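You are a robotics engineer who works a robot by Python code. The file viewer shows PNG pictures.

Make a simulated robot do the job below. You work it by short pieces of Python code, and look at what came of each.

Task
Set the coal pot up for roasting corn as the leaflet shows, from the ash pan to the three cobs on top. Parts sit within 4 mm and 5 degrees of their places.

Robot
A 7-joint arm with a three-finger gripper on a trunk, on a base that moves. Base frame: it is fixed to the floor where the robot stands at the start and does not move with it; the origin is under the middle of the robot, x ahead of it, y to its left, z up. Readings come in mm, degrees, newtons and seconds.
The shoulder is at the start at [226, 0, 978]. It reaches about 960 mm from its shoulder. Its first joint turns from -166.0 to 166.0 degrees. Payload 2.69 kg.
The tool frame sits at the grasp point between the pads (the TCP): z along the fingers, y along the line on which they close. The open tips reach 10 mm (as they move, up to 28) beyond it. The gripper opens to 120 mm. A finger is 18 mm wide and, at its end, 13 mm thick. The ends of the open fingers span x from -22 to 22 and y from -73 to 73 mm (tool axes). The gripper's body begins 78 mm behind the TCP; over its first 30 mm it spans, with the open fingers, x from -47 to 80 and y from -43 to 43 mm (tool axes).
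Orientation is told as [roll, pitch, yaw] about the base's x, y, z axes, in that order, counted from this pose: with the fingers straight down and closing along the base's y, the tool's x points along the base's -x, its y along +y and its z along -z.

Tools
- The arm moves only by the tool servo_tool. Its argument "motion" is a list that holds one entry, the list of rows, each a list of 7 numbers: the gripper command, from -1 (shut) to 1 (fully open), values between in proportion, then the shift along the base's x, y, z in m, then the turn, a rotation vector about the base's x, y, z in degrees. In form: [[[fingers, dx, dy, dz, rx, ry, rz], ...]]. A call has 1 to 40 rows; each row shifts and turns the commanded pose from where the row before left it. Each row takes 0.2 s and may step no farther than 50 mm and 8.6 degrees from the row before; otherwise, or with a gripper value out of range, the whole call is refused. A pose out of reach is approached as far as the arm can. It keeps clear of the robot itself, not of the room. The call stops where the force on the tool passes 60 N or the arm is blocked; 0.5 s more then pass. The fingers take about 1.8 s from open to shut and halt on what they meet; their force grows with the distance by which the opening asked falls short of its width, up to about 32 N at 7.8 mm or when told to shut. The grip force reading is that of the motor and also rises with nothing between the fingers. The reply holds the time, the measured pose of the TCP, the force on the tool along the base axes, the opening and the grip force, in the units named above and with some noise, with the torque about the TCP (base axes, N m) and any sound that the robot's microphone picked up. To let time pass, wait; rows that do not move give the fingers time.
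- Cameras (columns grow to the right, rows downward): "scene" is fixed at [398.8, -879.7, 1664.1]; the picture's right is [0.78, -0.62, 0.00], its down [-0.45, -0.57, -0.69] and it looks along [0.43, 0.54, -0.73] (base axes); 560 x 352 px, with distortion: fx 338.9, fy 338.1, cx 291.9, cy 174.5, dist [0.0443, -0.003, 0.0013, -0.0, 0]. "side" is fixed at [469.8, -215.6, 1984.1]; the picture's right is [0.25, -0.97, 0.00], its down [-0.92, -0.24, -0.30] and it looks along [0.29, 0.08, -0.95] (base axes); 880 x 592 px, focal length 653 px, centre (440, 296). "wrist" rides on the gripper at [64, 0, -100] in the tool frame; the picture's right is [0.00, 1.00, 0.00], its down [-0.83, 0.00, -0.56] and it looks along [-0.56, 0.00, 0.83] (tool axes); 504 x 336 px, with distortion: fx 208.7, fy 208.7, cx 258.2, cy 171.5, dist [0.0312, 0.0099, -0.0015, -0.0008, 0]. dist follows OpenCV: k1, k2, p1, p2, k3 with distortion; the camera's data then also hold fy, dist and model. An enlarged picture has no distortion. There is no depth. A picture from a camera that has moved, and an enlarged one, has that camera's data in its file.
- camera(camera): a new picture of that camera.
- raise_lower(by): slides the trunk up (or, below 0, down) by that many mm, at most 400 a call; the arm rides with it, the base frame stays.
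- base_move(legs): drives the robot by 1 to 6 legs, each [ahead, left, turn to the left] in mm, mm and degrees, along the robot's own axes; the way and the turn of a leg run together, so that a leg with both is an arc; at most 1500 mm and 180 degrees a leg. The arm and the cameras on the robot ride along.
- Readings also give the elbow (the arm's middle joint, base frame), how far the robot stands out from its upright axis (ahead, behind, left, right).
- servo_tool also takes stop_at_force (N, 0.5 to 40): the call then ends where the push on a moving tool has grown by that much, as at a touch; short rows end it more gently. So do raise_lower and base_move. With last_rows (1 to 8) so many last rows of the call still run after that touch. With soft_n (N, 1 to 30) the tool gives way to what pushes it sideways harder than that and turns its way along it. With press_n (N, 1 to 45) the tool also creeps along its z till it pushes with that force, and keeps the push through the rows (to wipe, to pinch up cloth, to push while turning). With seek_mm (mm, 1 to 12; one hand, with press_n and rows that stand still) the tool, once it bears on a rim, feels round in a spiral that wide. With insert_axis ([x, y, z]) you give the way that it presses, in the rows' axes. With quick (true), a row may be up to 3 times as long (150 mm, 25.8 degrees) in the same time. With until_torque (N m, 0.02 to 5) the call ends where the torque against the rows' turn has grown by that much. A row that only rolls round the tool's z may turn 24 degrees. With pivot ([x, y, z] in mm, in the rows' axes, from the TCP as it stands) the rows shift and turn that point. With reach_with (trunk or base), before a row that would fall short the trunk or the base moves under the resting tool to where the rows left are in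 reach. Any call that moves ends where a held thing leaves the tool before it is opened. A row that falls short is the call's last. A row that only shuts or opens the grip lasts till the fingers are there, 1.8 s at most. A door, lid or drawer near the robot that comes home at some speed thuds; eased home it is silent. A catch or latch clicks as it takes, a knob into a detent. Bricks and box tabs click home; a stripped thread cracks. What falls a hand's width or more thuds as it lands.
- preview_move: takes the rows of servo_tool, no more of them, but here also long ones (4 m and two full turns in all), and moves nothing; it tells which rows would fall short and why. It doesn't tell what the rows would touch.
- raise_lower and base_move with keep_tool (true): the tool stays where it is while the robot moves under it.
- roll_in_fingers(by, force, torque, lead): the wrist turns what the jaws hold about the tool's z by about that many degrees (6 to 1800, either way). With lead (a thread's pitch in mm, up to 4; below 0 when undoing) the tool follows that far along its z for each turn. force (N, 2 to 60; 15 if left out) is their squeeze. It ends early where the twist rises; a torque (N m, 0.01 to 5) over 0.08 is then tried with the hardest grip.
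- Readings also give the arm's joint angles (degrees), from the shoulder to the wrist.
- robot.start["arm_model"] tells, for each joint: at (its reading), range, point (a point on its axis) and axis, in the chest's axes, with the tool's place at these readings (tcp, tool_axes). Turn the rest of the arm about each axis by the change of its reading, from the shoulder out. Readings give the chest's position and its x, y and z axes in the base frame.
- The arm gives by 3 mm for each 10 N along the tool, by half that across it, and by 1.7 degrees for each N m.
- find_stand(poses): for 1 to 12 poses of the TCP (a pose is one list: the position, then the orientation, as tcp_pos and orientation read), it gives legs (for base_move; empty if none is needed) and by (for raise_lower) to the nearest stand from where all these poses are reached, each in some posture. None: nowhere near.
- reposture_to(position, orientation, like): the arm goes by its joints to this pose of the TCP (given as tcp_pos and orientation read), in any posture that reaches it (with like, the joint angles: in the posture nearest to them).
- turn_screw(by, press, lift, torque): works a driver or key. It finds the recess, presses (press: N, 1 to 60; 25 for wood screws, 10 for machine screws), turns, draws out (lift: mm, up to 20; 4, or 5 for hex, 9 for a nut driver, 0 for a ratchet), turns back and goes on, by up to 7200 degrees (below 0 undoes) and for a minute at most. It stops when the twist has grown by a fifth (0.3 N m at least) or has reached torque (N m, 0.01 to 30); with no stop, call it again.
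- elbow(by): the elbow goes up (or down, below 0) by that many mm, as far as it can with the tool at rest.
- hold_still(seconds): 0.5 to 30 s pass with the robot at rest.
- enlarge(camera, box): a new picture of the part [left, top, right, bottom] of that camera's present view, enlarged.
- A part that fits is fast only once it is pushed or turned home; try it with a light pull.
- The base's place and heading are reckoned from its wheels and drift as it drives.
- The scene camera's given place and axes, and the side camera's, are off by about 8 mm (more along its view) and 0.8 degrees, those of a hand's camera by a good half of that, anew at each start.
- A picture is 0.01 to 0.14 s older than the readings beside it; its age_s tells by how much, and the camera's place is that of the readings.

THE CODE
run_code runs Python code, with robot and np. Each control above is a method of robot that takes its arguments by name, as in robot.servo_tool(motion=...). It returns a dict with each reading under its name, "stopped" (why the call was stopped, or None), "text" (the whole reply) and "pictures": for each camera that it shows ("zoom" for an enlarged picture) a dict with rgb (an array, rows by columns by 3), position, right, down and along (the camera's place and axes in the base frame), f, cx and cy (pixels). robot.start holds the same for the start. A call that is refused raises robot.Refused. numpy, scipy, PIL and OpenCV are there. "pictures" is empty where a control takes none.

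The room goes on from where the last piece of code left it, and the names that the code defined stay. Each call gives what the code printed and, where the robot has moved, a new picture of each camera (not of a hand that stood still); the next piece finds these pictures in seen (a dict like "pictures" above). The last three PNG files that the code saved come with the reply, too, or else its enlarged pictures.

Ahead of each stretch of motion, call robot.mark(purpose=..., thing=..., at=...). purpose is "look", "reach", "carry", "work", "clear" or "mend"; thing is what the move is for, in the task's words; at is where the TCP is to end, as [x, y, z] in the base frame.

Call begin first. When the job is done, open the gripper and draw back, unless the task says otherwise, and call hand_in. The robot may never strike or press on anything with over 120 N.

Request:
begin()

```text
The code runs in /workdir/runs/start0.
time_s: 0.0
tcp_pos: [479.3, 132.1, 1104.0]
orientation: [0.1, -0.1, 0.0]
wrist_force: [0.0, -0.1, 0.0]
moment: [-0.03, 0.01, -0.03]
finger_gap: 120.1
finger_force: 0.0
joint angles: [40.5, 116.5, -44.1, 112.4, -43.5, 115.2, -85.8]
elbow: [475.7, -184.2, 1163.7]
trunk travel left (down, up): [-555.0, 58.0]
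robot x, y, heading: [-0.8, 1.0, -0.1]
stands out: [556.0, 306.0, 306.0, 306.0]
chest position: [126.1, -0.3, 977.0]
chest axes: [[1.0, 0.0, 0.0], [0.0, 1.0, 0.0], [0.0, 0.0, 1.0]]
at 0 s; pictures: scene, wrist, side
```

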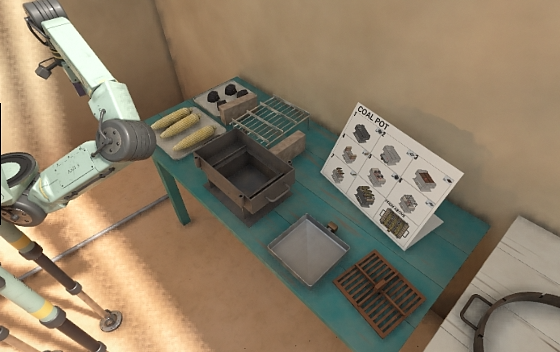

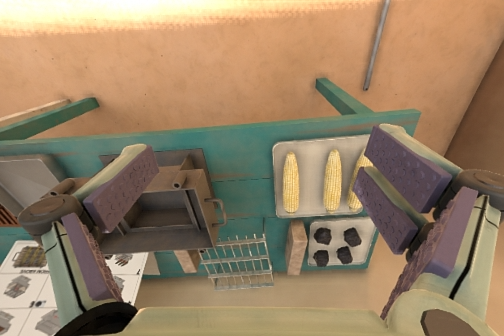

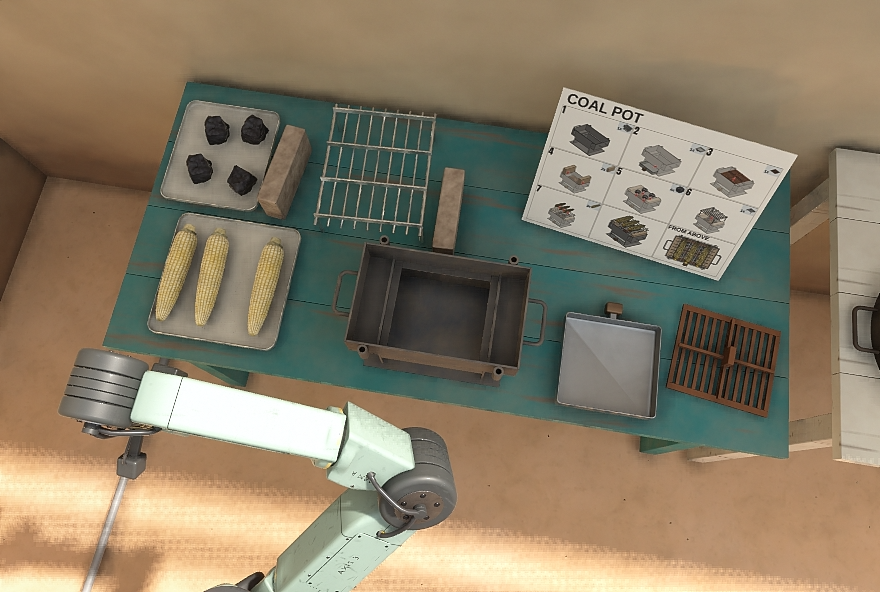

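```python
r=robot.enlarge(camera="side", box=[515,80,805,290])
print(r["text"])
print(r["pictures"].keys(), r["pictures"]["zoom"]["rgb"].shape)
print(robot.start.keys())
print(robot.start["arm_model"])
```

```text
2.82 times; it has an f, cx and cy of its own
dict_keys(['zoom']) (592, 880, 3)
dict_keys(['stopped', 'text', 'time_s', 'tcp_pos', 'orientation', 'wrist_force', 'moment', 'finger_gap', 'finger_force', 'joint angles', 'elbow', 'trunk travel left (down, up)', 'robot x, y, heading', 'stands out', 'chest position', 'chest axes', 'pictures', 'arm_model'])
{'at': [40.48, 116.45, -44.07, 112.37, -43.49, 115.16, -85.79], 'range': [[-164.0, 164.0], [-66.0, 124.0], [-147.0, 147.0], [2.0, 147.0], [-164.0, 164.0], [-115.0, 115.0], [-172.0, 172.0]], 'point': [[100.0, 0.0, 100.0], [100.0, 0.0, 0.0], [173.5, -62.8, 48.1], [352.5, -183.2, 183.1], [369.8, -88.3, 255.2], [353.5, 132.6, 359.4], [353.5, 132.6, 289.4]], 'axis': [[0.0, 0.0, -1.0], [-0.6492, -0.7606, 0.0], [0.681, -0.5812, 0.4455], [-0.7021, -0.3454, 0.6227], [-0.0668, 0.9026, 0.4253], [-0.9973, -0.0736, -0.0002], [0.0002, 0.0002, -1.0]], 'slides': [False, False, False, False, False, False, False], 'tcp': [353.5, 132.7, 124.0], 'tool_axes': [[-1.0, -0.0003, -0.0002], [-0.0003, 1.0, 0.0002], [0.0002, 0.0002, -1.0]]}
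at 0 s; pictures: 002_zoom.png
```

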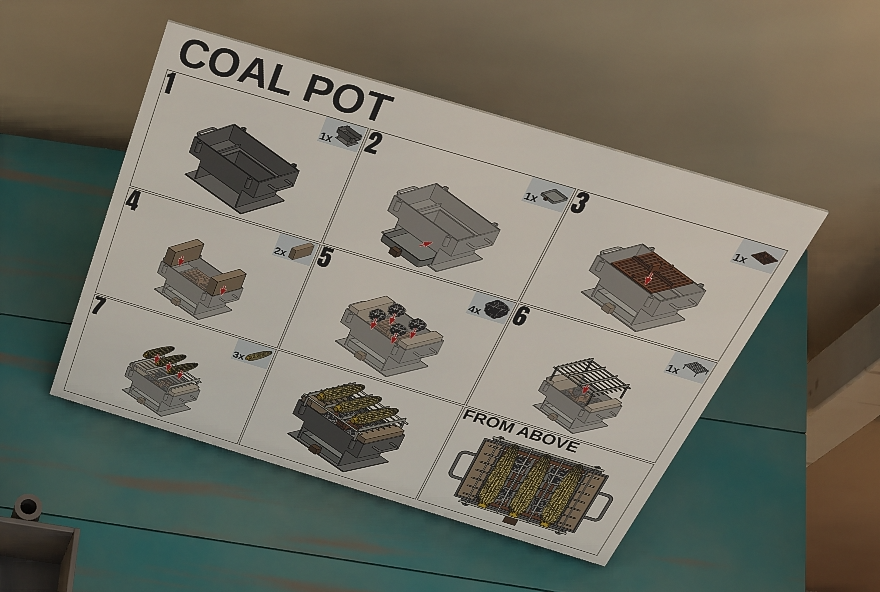

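```python
from PIL import Image
import cv2
def zoom(cam,box,name=None):
    r=robot.enlarge(camera=cam, box=box)
    p=r["pictures"]["zoom"]
    if name: Image.fromarray(p["rgb"]).save(name)
    return p
a=zoom("side",[550,100,697,199],"l1.png")
b=zoom("side",[640,130,787,229],"l2.png")
c=zoom("side",[530,150,677,249],"l3.png")
```

```text
at 0 s; pictures: l1.png, l2.png, l3.png
```

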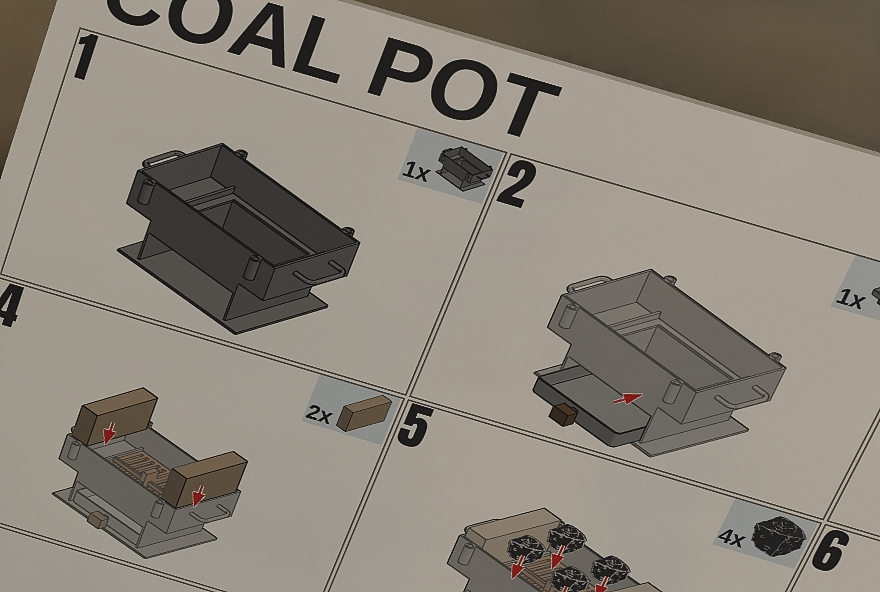

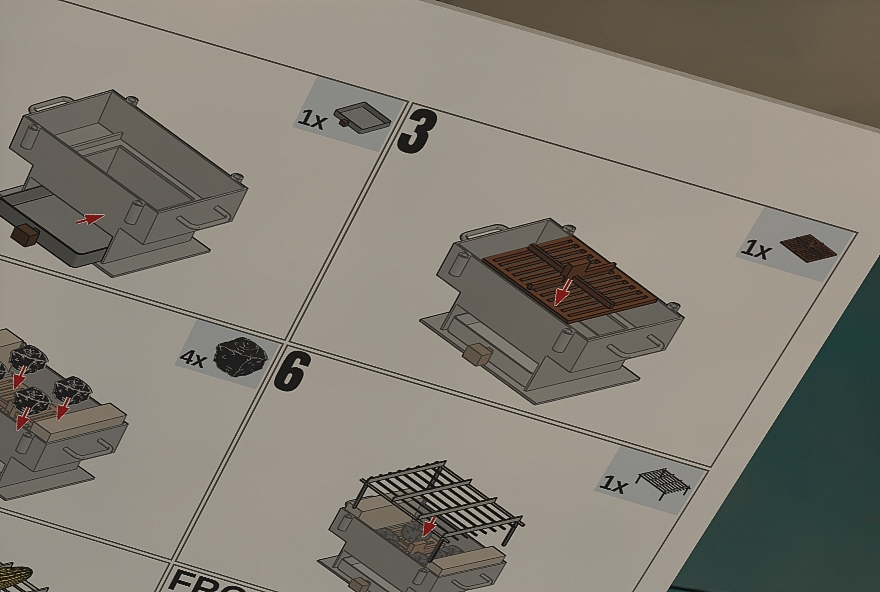

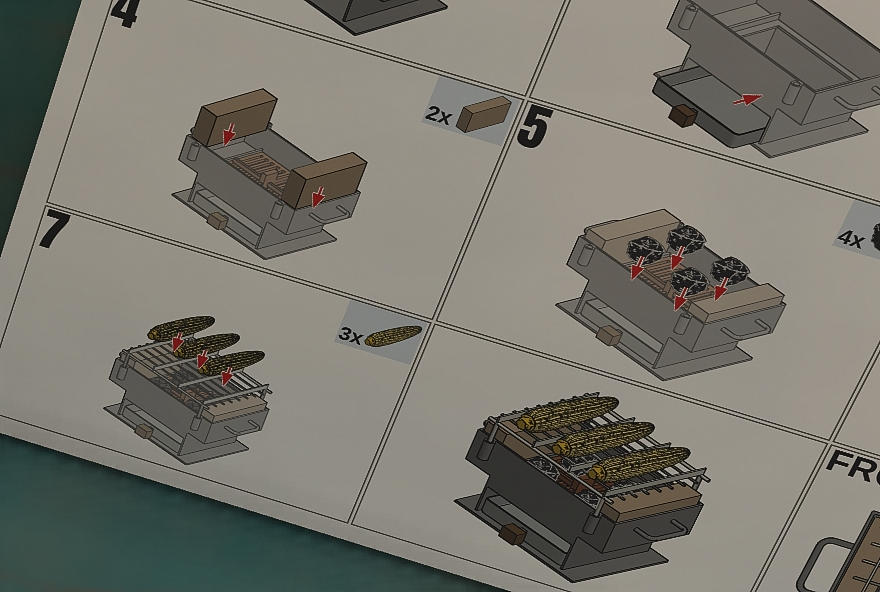

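```python
a=zoom("side",[650,215,740,280],"l1.png")
b=zoom("side",[590,200,680,260],"l2.png")
c=zoom("side",[320,220,560,390],"l3.png")
```

```text
at 0 s; pictures: l1.png, l2.png, l3.png
```

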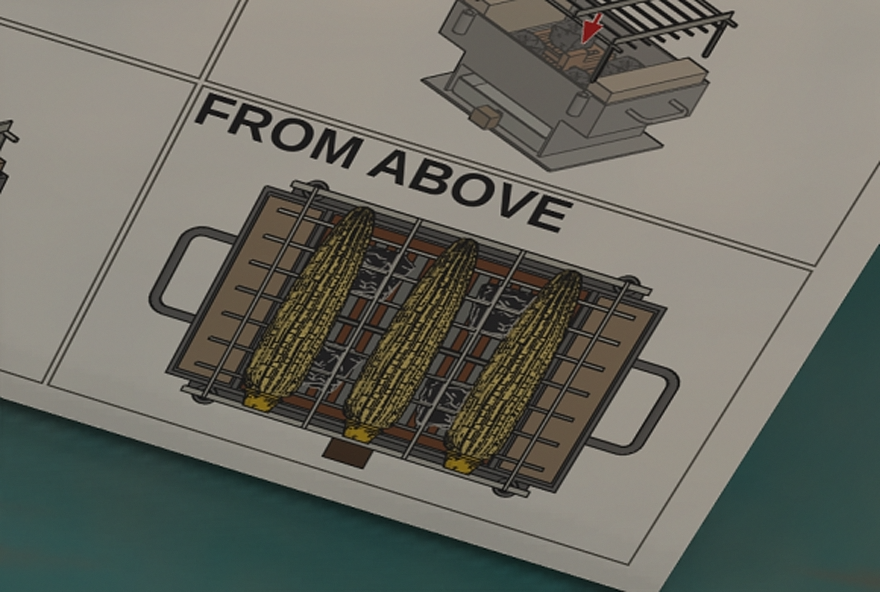

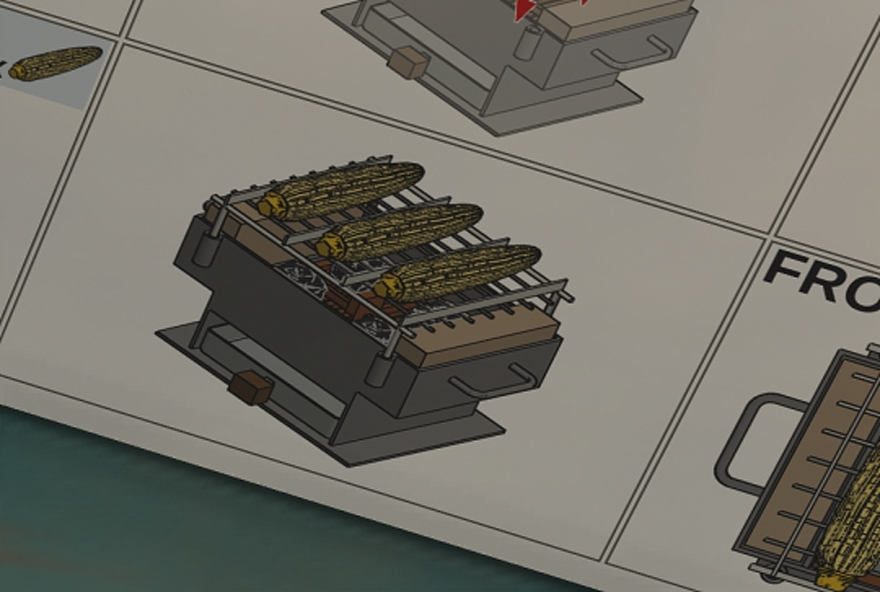

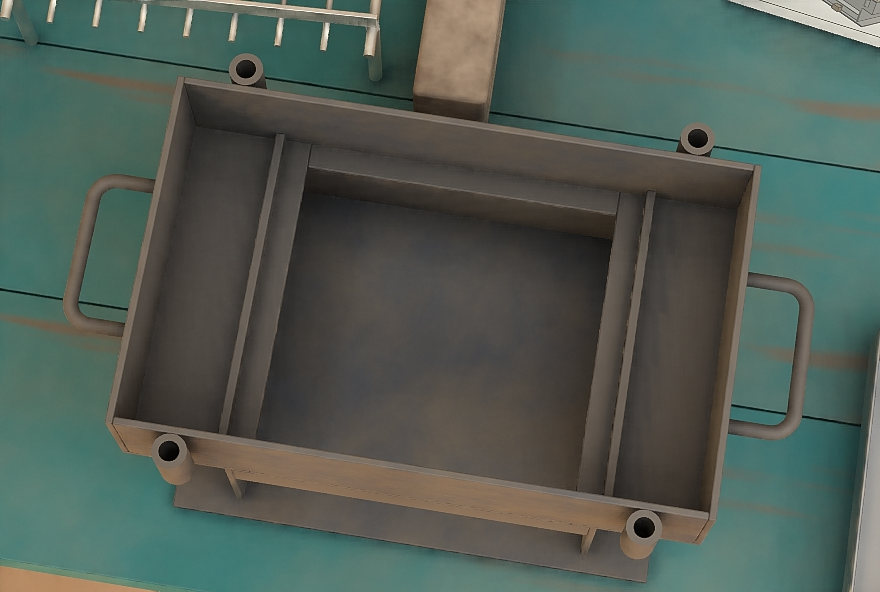

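```python
a=zoom("side",[545,280,795,440],"l1.png")
b=zoom("side",[250,90,490,260],"l2.png")
c=zoom("side",[110,90,370,360],"l3.png")
```

```text
at 0 s; pictures: l1.png, l2.png, l3.png
```

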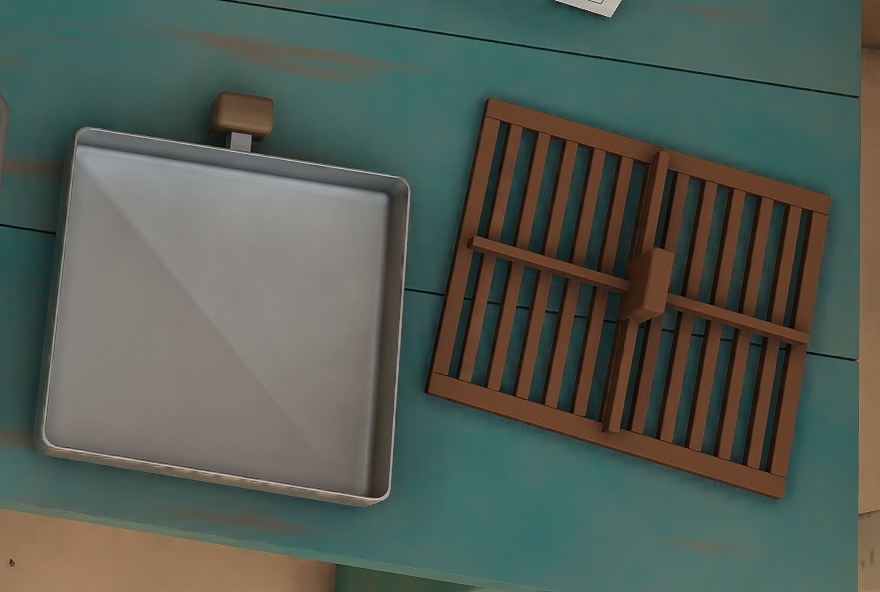

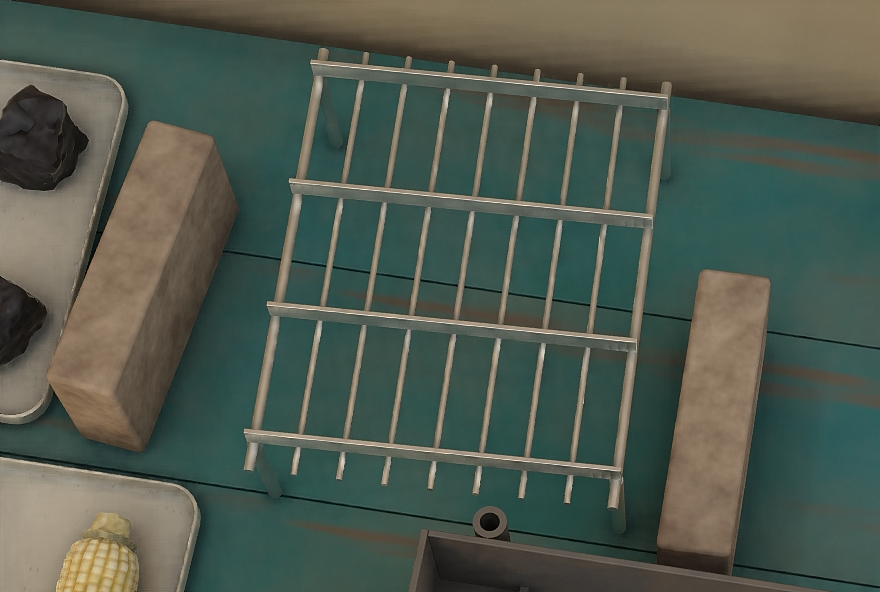

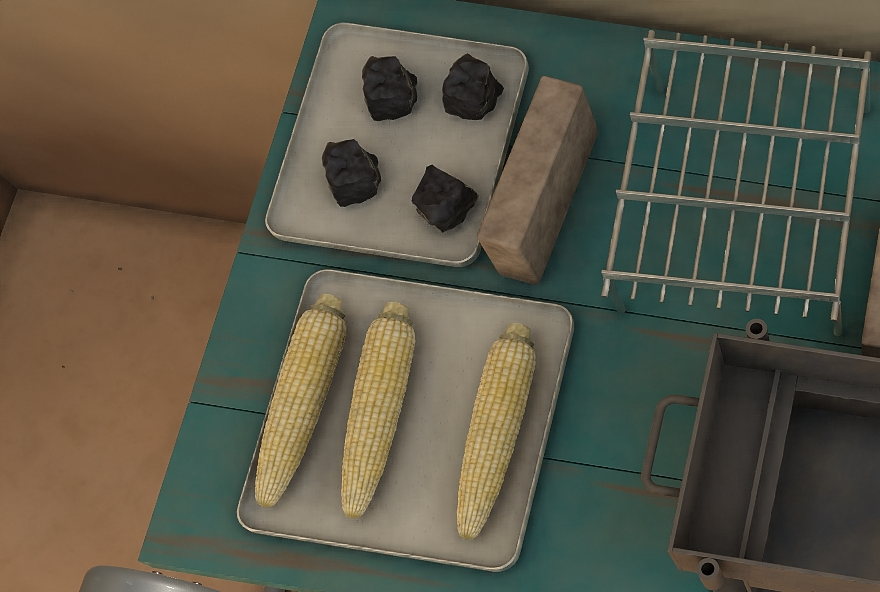

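```python
a=zoom("scene",[180,115,320,230],"l1.png")
b=zoom("scene",[255,200,435,345],"l2.png")
c=zoom("scene",[140,70,320,175],"l3.png")
```

```text
at 0 s; pictures: l1.png, l2.png, l3.png
```

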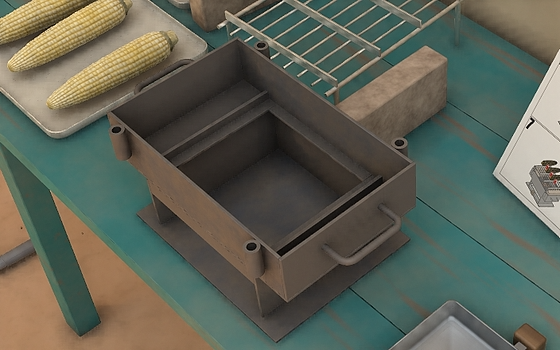

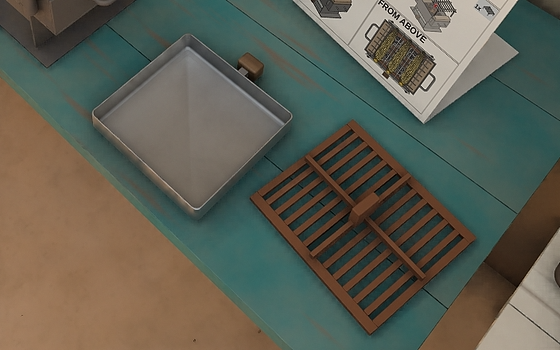

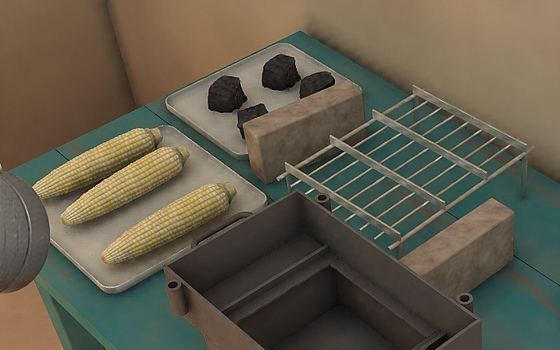

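```python
for k,p in robot.start["pictures"].items():
    print(k,{kk:(vv if kk!="rgb" else vv.shape) for kk,vv in p.items()})
Z={}
def zoom(cam,box,name):
    r=robot.enlarge(camera=cam, box=box)
    p=r["pictures"]["zoom"]; p["cam"]=cam
    Z[name]=p
    Image.fromarray(p["rgb"]).save(name+".png")
    return p
p=zoom("wrist",[90,135,250,265],"w0_pot")
print({kk:(vv if kk!="rgb" else vv.shape) for kk,vv in p.items()})
p=zoom("wrist",[170,215,320,300],"w0_grill")
p=zoom("wrist",[260,125,400,285],"w0_corn")
```

```text
scene {'position': array([ 398.8, -879.7, 1664.1]), 'right': array([ 0.7827, -0.6224,  0.    ]), 'down': array([-0.4529, -0.5695, -0.6859]), 'along': array([ 0.427 ,  0.5369, -0.7277]), 'f': 338.9, 'cx': 291.9, 'cy': 174.5, 'fy': 338.1, 'dist': array([ 0.0443, -0.003 ,  0.0013, -0.    ,  0.    ]), 'model': 'radial', 'age_s': 0.017, 'rgb': (352, 560, 3)}
wrist {'position': array([ 415.2,  131.9, 1202. ]), 'right': array([-4.3e-03,  1.0e+00, -6.0e-04]), 'down': array([0.8304, 0.004 , 0.5572]), 'along': array([ 0.5572,  0.002 , -0.8304]), 'f': 208.7, 'cx': 258.2, 'cy': 171.5, 'fy': 208.7, 'dist': array([ 0.0312,  0.0099, -0.0015, -0.0008,  0.    ]), 'model': 'radial', 'age_s': 0.015, 'rgb': (336, 504, 3)}
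side {'position': array([ 469.8, -215.6, 1984.1]), 'right': array([ 0.2532, -0.9674,  0.    ]), 'down': array([-0.9225, -0.2414, -0.3012]), 'along': array([ 0.2914,  0.0762, -0.9536]), 'f': 653.4, 'cx': 440.0, 'cy': 296.0, 'age_s': 0.028, 'rgb': (592, 880, 3)}
{'position': array([ 415.2,  131.9, 1202. ]), 'right': array([-4.3e-03,  1.0e+00, -6.0e-04]), 'down': array([0.8304, 0.004 , 0.5572]), 'along': array([ 0.5572,  0.002 , -0.8304]), 'f': 534.3, 'cx': 472.3, 'cy': 93.3, 'age_s': 0.015, 'rgb': (332, 504, 3), 'cam': 'wrist'}
at 0 s; pictures: w0_pot.png, w0_grill.png, w0_corn.png
```

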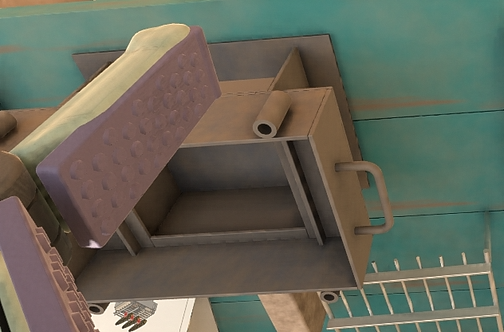

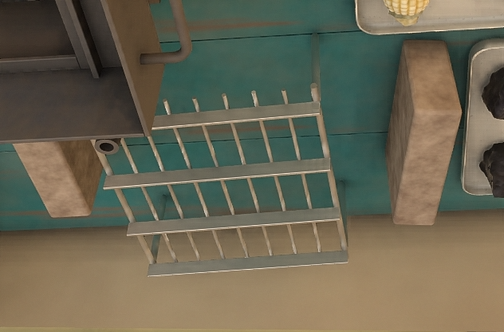

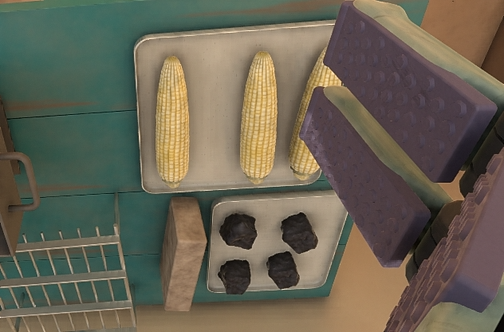

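```python
def ray(p,uv):
    d=p["along"]+p["right"]*(uv[0]-p["cx"])/p["f"]+p["down"]*(uv[1]-p["cy"])/p.get("fy",p["f"])
    return np.array(p["position"],float), d/np.linalg.norm(d)
def proj(p,X):
    d=np.atleast_2d(X)-p["position"]
    z=d@p["along"]
    return np.stack([p["cx"]+p["f"]*(d@p["right"])/z, p["cy"]+p.get("fy",p["f"])*(d@p["down"])/z],-1)
def tri(obs):
    A=np.zeros((3,3));b=np.zeros(3)
    rs=[ray(Z[n] if isinstance(n,str) else n,uv) for n,uv in obs]
    for o,d in rs:
        M=np.eye(3)-np.outer(d,d);A+=M;b+=M@o
    X=np.linalg.solve(A,b)
    return X.round(1),[round(float(np.linalg.norm(np.cross(X-o,d))),1) for o,d in rs]
def onz(p,uv,z):
    if isinstance(p,str): p=Z[p]
    o,d=ray(p,uv); return (o+d*(z-o[2])/d[2]).round(1)
def zq(cam,box,name):
    r=robot.enlarge(camera=cam, box=box)
    p=r["pictures"]["zoom"]; p["cam"]=cam; Z[name]=p; return p
zq("side",[320,220,560,390],"s_pot");zq("scene",[180,115,320,230],"c_pot")
zq("side",[545,280,795,440],"s_pan");zq("side",[250,90,490,260],"s_grill");zq("side",[110,90,370,360],"s_corn")
zq("scene",[255,200,435,345],"c_pan");zq("scene",[140,70,320,175],"c_corn")
print("A",tri([("s_pot",(169,449)),("c_pot",(117,129))]),tri([("s_pot",(169,449)),("w0_pot",(264,129))]),tri([("c_pot",(117,129)),("w0_pot",(264,129))]))
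print("B",tri([("s_pot",(644,526)),("c_pot",(252,246))]))
print("C",tri([("s_pot",(246,69)),("c_pot",(262,45))]),tri([("s_pot",(246,69)),("w0_pot",(330,297))]))
print("D",tri([("s_pot",(698,138)),("c_pot",(400,143))]),tri([("s_pot",(698,138)),("w0_pot",(96,309))]))
print("plateFL",tri([("s_pot",(174,506)),("c_pot",(137,213))]),tri([("s_pot",(174,506)),("w0_pot",(330,34))]))
print("plateFR",tri([("s_pot",(646,582)),("c_pot",(276,341))]),tri([("s_pot",(646,582)),("w0_pot",(71,55))]))
print("grate",tri([("s_pan",(426,391)),("c_pan",(249,197))]),tri([("s_pan",(783,497)),("c_pan",(370,334))]),tri([("s_pan",(831,197)),("c_pan",(476,238))]),tri([("s_pan",(488,98)),("c_pan",(353,119))]))
Image.fromarray(np.zeros((4,4,3),np.uint8)).save("none.png")
```

```text
A (array([676. , -16.3, 856.3]), [8.9, 8.9]) (array([676.3, -25.2, 873.3]), [7.0, 7.0]) (array([666. , -29.5, 871.6]), [4.2, 4.2])
B (array([ 700.2, -257.9,  857.4]), [6.9, 6.9])
C (array([883.6,   3. , 860.9]), [8.6, 8.6]) (array([885. ,  -4.8, 873.4]), [4.6, 4.6])
D (array([ 907.5, -237.8,  862.1]), [6.8, 6.8]) (array([ 904.3, -243.4,  876.1]), [6.1, 6.1])
plateFL (array([675.4,  -1.2, 699.3]), [8.2, 8.2]) (array([675.5,  -9.1, 715.2]), [6.7, 6.7])
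plateFR (array([ 702.3, -272.4,  702.9]), [6.5, 6.5]) (array([ 697.1, -275.9,  725.9]), [8.0, 8.0])
grate (array([ 787.5, -589.6,  704.7]), [4.3, 4.3]) (array([ 780.6, -789.2,  704.4]), [2.8, 2.8]) (array([ 958. , -795.5,  709.3]), [1.8, 1.8]) (array([ 965.4, -596.7,  710.7]), [3.0, 3.0])
at 0 s; pictures: none, as the robot has not moved
```

```python
p=zoom("scene",[0,0,200,352],"c_robot")
p=zoom("scene",[10,20,120,110],"c_grip")
Image.fromarray(cv2.resize(robot.start["pictures"]["wrist"]["rgb"],None,fx=2.2,fy=2.2,interpolation=cv2.INTER_CUBIC)).save("w0.png")
```

```text
at 0 s; pictures: c_robot.png, c_grip.png, w0.png
```

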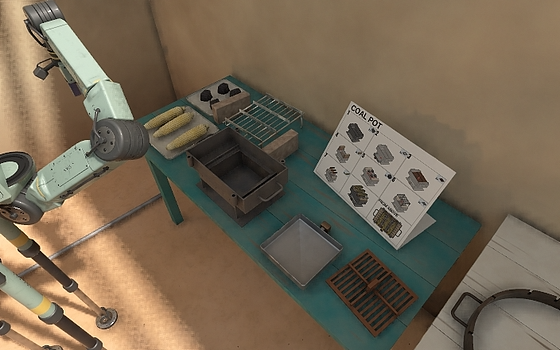

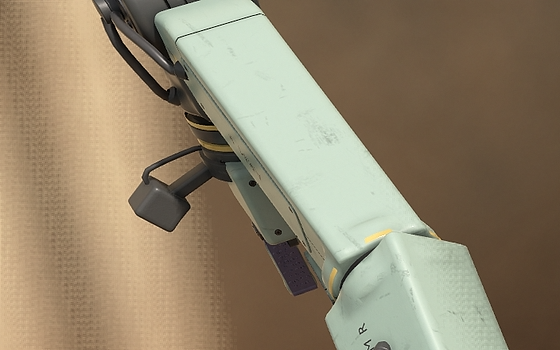

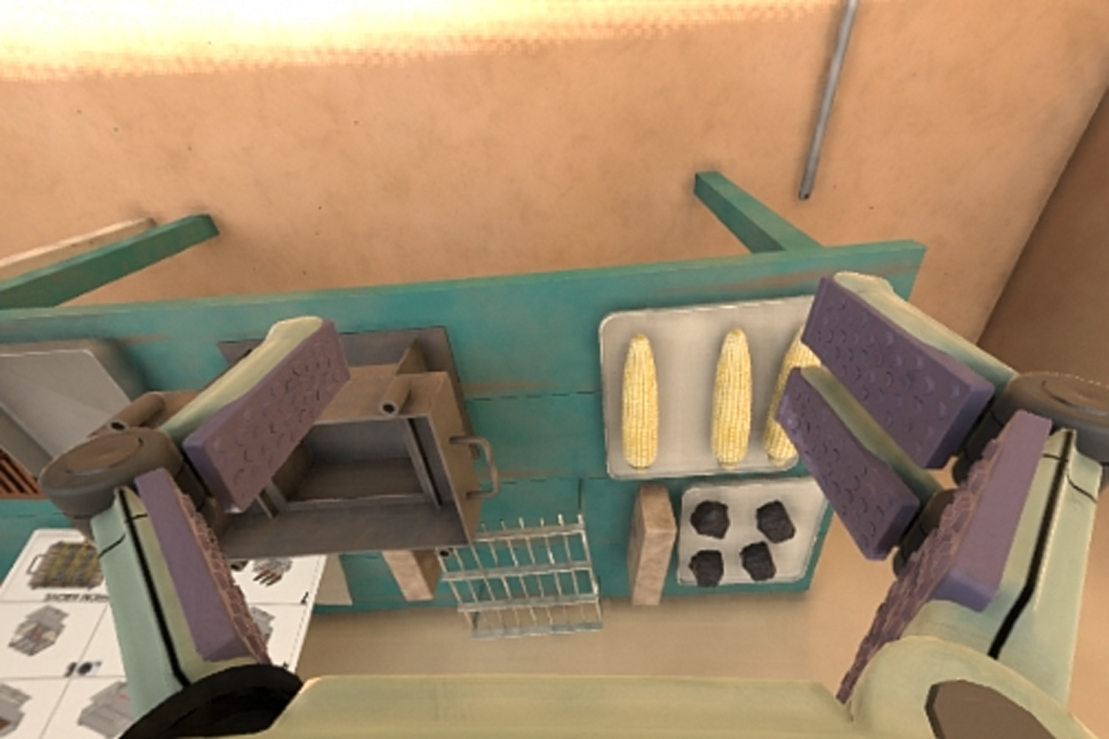

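```python
from scipy.optimize import least_squares
from scipy.spatial.transform import Rotation as Rot
pl=zq("side",[515,80,805,290],"s_leaf")
uv=np.array([(167,20),(828,212),(604,566),(50,394)],float)
ds=[ray(pl,u)[1] for u in uv]
# parallelogram: t0 d0 + t2 d2 = t1 d1 + t3 d3
A=np.stack([ds[0],-ds[1],ds[2]],1); t=np.linalg.solve(A,ds[3]); t=np.append(t,1)
s=(715-pl["position"][2])/ds[3][2]
LP=np.array([pl["position"]+s*t[i]*ds[i] for i in range(4)])
print(LP.round(0)); e1=LP[1]-LP[0]; e2=LP[3]-LP[0]; print(np.linalg.norm(e1),np.linalg.norm(e2),np.degrees(np.arccos(e1@e2/np.linalg.norm(e1)/np.linalg.norm(e2))))
S0=robot.start["pictures"]["side"]
def rectify(a0,a1,b0,b1,name,W=1100):
    C=np.array([LP[0]+a*e1+b*e2 for a,b in[(a0,b0),(a1,b0),(a1,b1),(a0,b1)]])
    q=proj(S0,C); box=[int(q[:,0].min())-1,int(q[:,1].min())-1,int(q[:,0].max())+2,int(q[:,1].max())+2]
    p=zq("side",box,"tmp"); q=proj(p,C).astype(np.float32)
    H=int(W*np.linalg.norm(e2)*(b1-b0)/np.linalg.norm(e1)/(a1-a0))
    M=cv2.getPerspectiveTransform(q,np.float32([[0,0],[W,0],[W,H],[0,H]]))
    im=cv2.warpPerspective(p["rgb"],M,(W,H),flags=cv2.INTER_CUBIC)
    im=np.clip(im.astype(float)*1.6,0,255).astype(np.uint8)
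    Image.fromarray(im).save(name); return im
top=rectify(0.66,0.98,0.69,0.98,"r_top.png")
rectify(0.34,0.66,0.69,0.98,"r_fin.png")
rectify(0.34,0.66,0.40,0.70,"r_5.png");
```

```text
[[1212. -250.  981.]
 [1183. -671.  976.]
 [1036. -660.  711.]
 [1065. -238.  715.]]
422.15303155229765 303.83829903563645 89.6563099010142
at 0 s; pictures: r_top.png, r_fin.png, r_5.png
```

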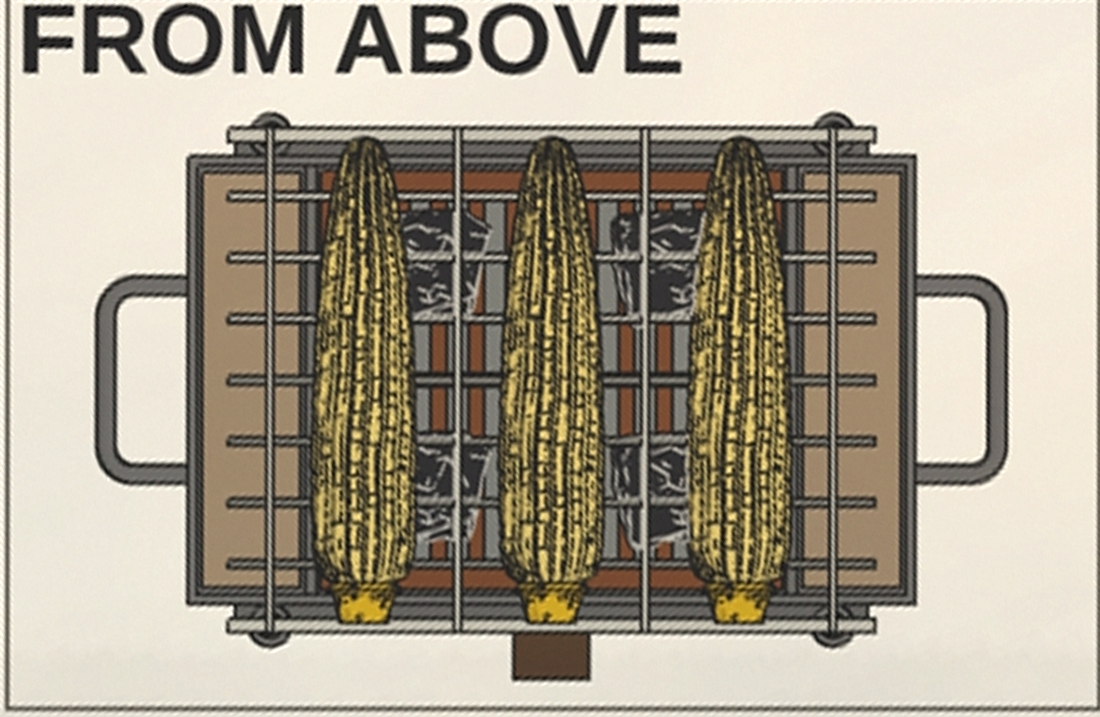

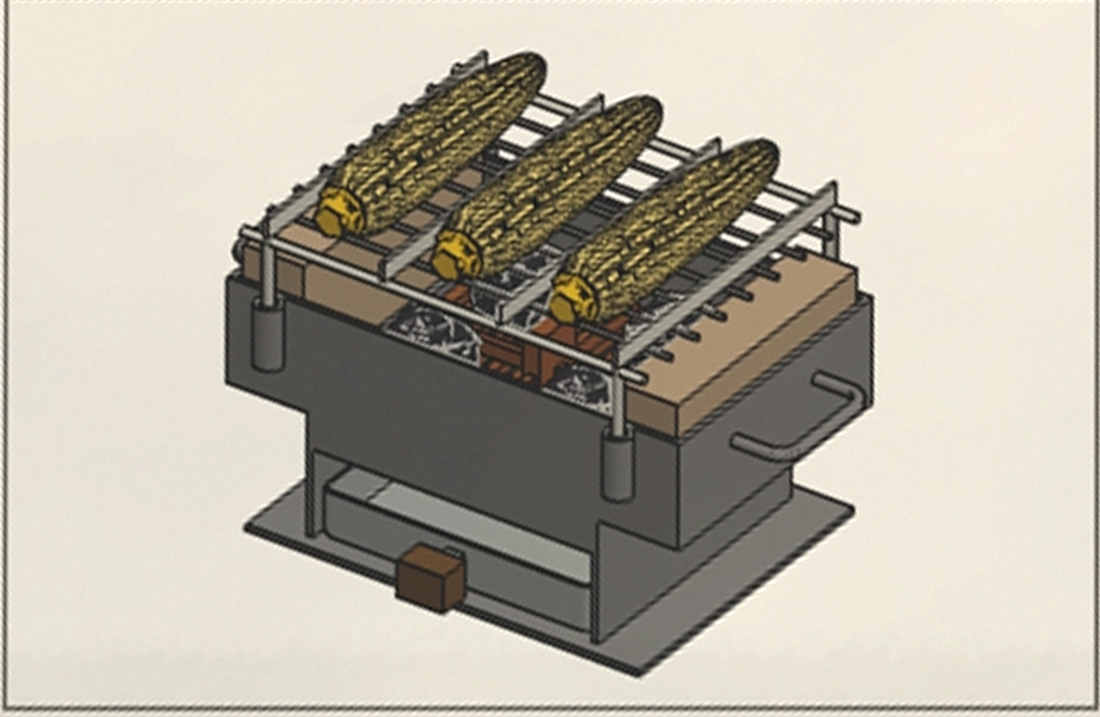

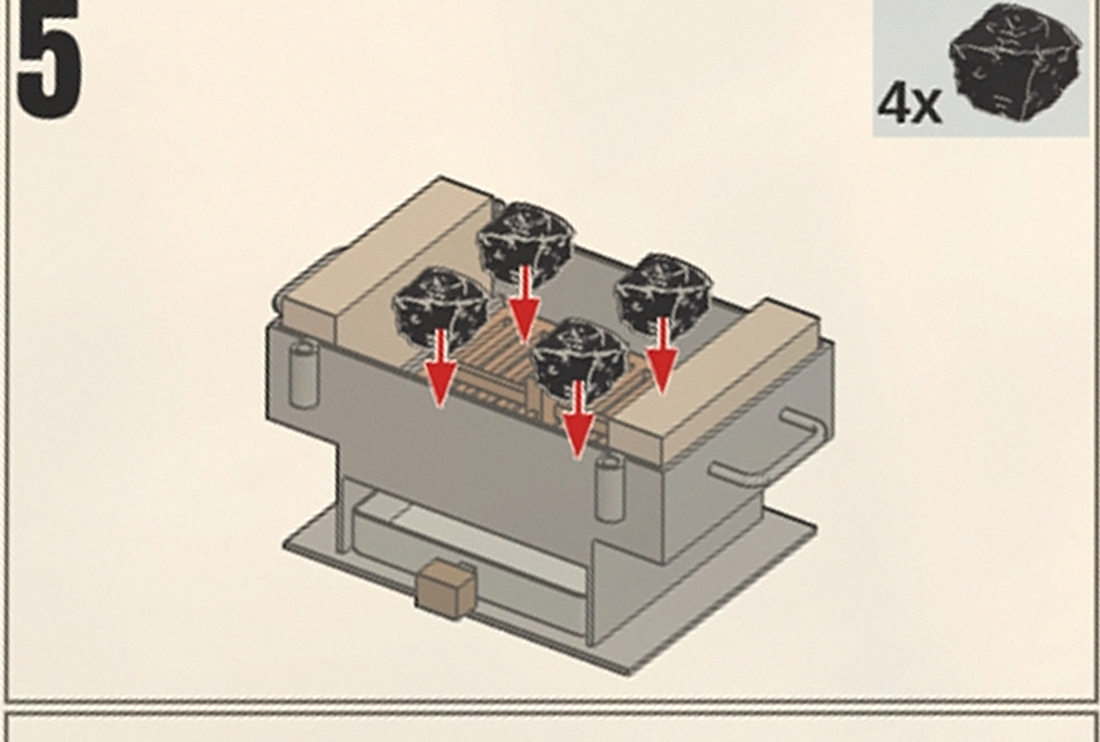

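```python
import time
def mosaic(cam,name,zf,region=None):
    W,H={"wrist":(504,336),"side":(880,592),"scene":(560,352)}[cam]
    f0={"wrist":208.7,"side":653.4,"scene":338.9}[cam]
    if region is None: region=[0,0,W,H]
    w,h=W/zf,H/zf
    nx=max(1,int(np.ceil((region[2]-region[0]-w)/(w*0.9)))+1); ny=max(1,int(np.ceil((region[3]-region[1]-h)/(h*0.9)))+1)
    tiles=[]
    for y in np.linspace(region[1],max(region[1],region[3]-h),ny):
        for x in np.linspace(region[0],max(region[0],region[2]-w),nx):
            x=min(x,W-w);y=min(y,H-h)
            tiles.append(robot.enlarge(camera=cam,box=[int(round(x)),int(round(y)),int(round(x+w)),int(round(y+h))])["pictures"]["zoom"])
    F=f0*zf
    lo=np.min([[(0-t["cx"])/t["f"],(0-t["cy"])/t["f"]] for t in tiles],0); hi=np.max([[(t["rgb"].shape[1]-t["cx"])/t["f"],(t["rgb"].shape[0]-t["cy"])/t["f"]] for t in tiles],0)
    cx,cy=-lo*F; sz=((hi-lo)*F).astype(int)
    acc=np.zeros((sz[1],sz[0],3),np.float32); wt=np.zeros((sz[1],sz[0]),np.float32)
    for t in tiles:
        s=F/t["f"]
        # cx,cy taken as continuous coords (pixel centre at +0.5)
        M=np.array([[s,0,cx-0.5-s*(t["cx"]-0.5)],[0,s,cy-0.5-s*(t["cy"]-0.5)]])
        hh,ww=t["rgb"].shape[:2]
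        m=np.minimum.outer(np.minimum(np.arange(hh),np.arange(hh)[::-1]),np.minimum(np.arange(ww),np.arange(ww)[::-1])).clip(0,25).astype(np.float32)
        mm=cv2.warpAffine(m,M,tuple(int(v) for v in sz))
        acc+=cv2.warpAffine(t["rgb"].astype(np.float32),M,tuple(int(v) for v in sz),flags=cv2.INTER_CUBIC,borderMode=cv2.BORDER_REPLICATE)*mm[...,None]; wt+=mm
    p={k:np.mean([t[k] for t in tiles],0) for k in("position","right","down","along")}
    sd={k:np.std([t[k] for t in tiles],0).max() for k in("position","right","down","along")}
    p.update(f=F,cx=cx,cy=cy,rgb=np.clip(acc/np.maximum(wt,1e-6)[...,None],0,255).astype(np.uint8),cam=cam)
    Z[name]=p
    print(name,len(tiles),"tiles",sz,sd,[round(t["f"]) for t in tiles[:4]])
    return p
t0=time.time()
mosaic("wrist","W0",4,[0,70,430,310]);print(time.time()-t0)
mosaic("side","S0",5,[100,75,800,465]);print(time.time()-t0)
mosaic("scene","C0",6,[135,70,495,352]);print(time.time()-t0)
for n in("W0","S0","C0"):
    im=Z[n]["rgb"]; s=1100/im.shape[1]; Image.fromarray(cv2.resize(im,None,fx=s,fy=s,interpolation=cv2.INTER_AREA)).save(n+".png")
```

```text
W0 16 tiles [1678  949] {'position': np.float64(1.1368683772161603e-13), 'right': np.float64(8.673617379884035e-19), 'down': np.float64(2.220446049250313e-16), 'along': np.float64(2.220446049250313e-16)} [836, 830, 833, 829]
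10.481217384338379
S0 20 tiles [3499 1951] {'position': np.float64(6.821210263296962e-13), 'right': np.float64(1.1102230246251565e-16), 'down': np.float64(2.220446049250313e-16), 'along': np.float64(1.1102230246251565e-16)} [3267, 3267, 3267, 3267]
39.59425377845764
C0 30 tiles [2151 1681] {'position': np.float64(9.094947017729282e-13), 'right': np.float64(3.3306690738754696e-16), 'down': np.float64(2.7755575615628914e-16), 'along': np.float64(3.3306690738754696e-16)} [2011, 2011, 2014, 2011]
65.50989294052124
at 0 s; pictures: W0.png, S0.png, C0.png
```

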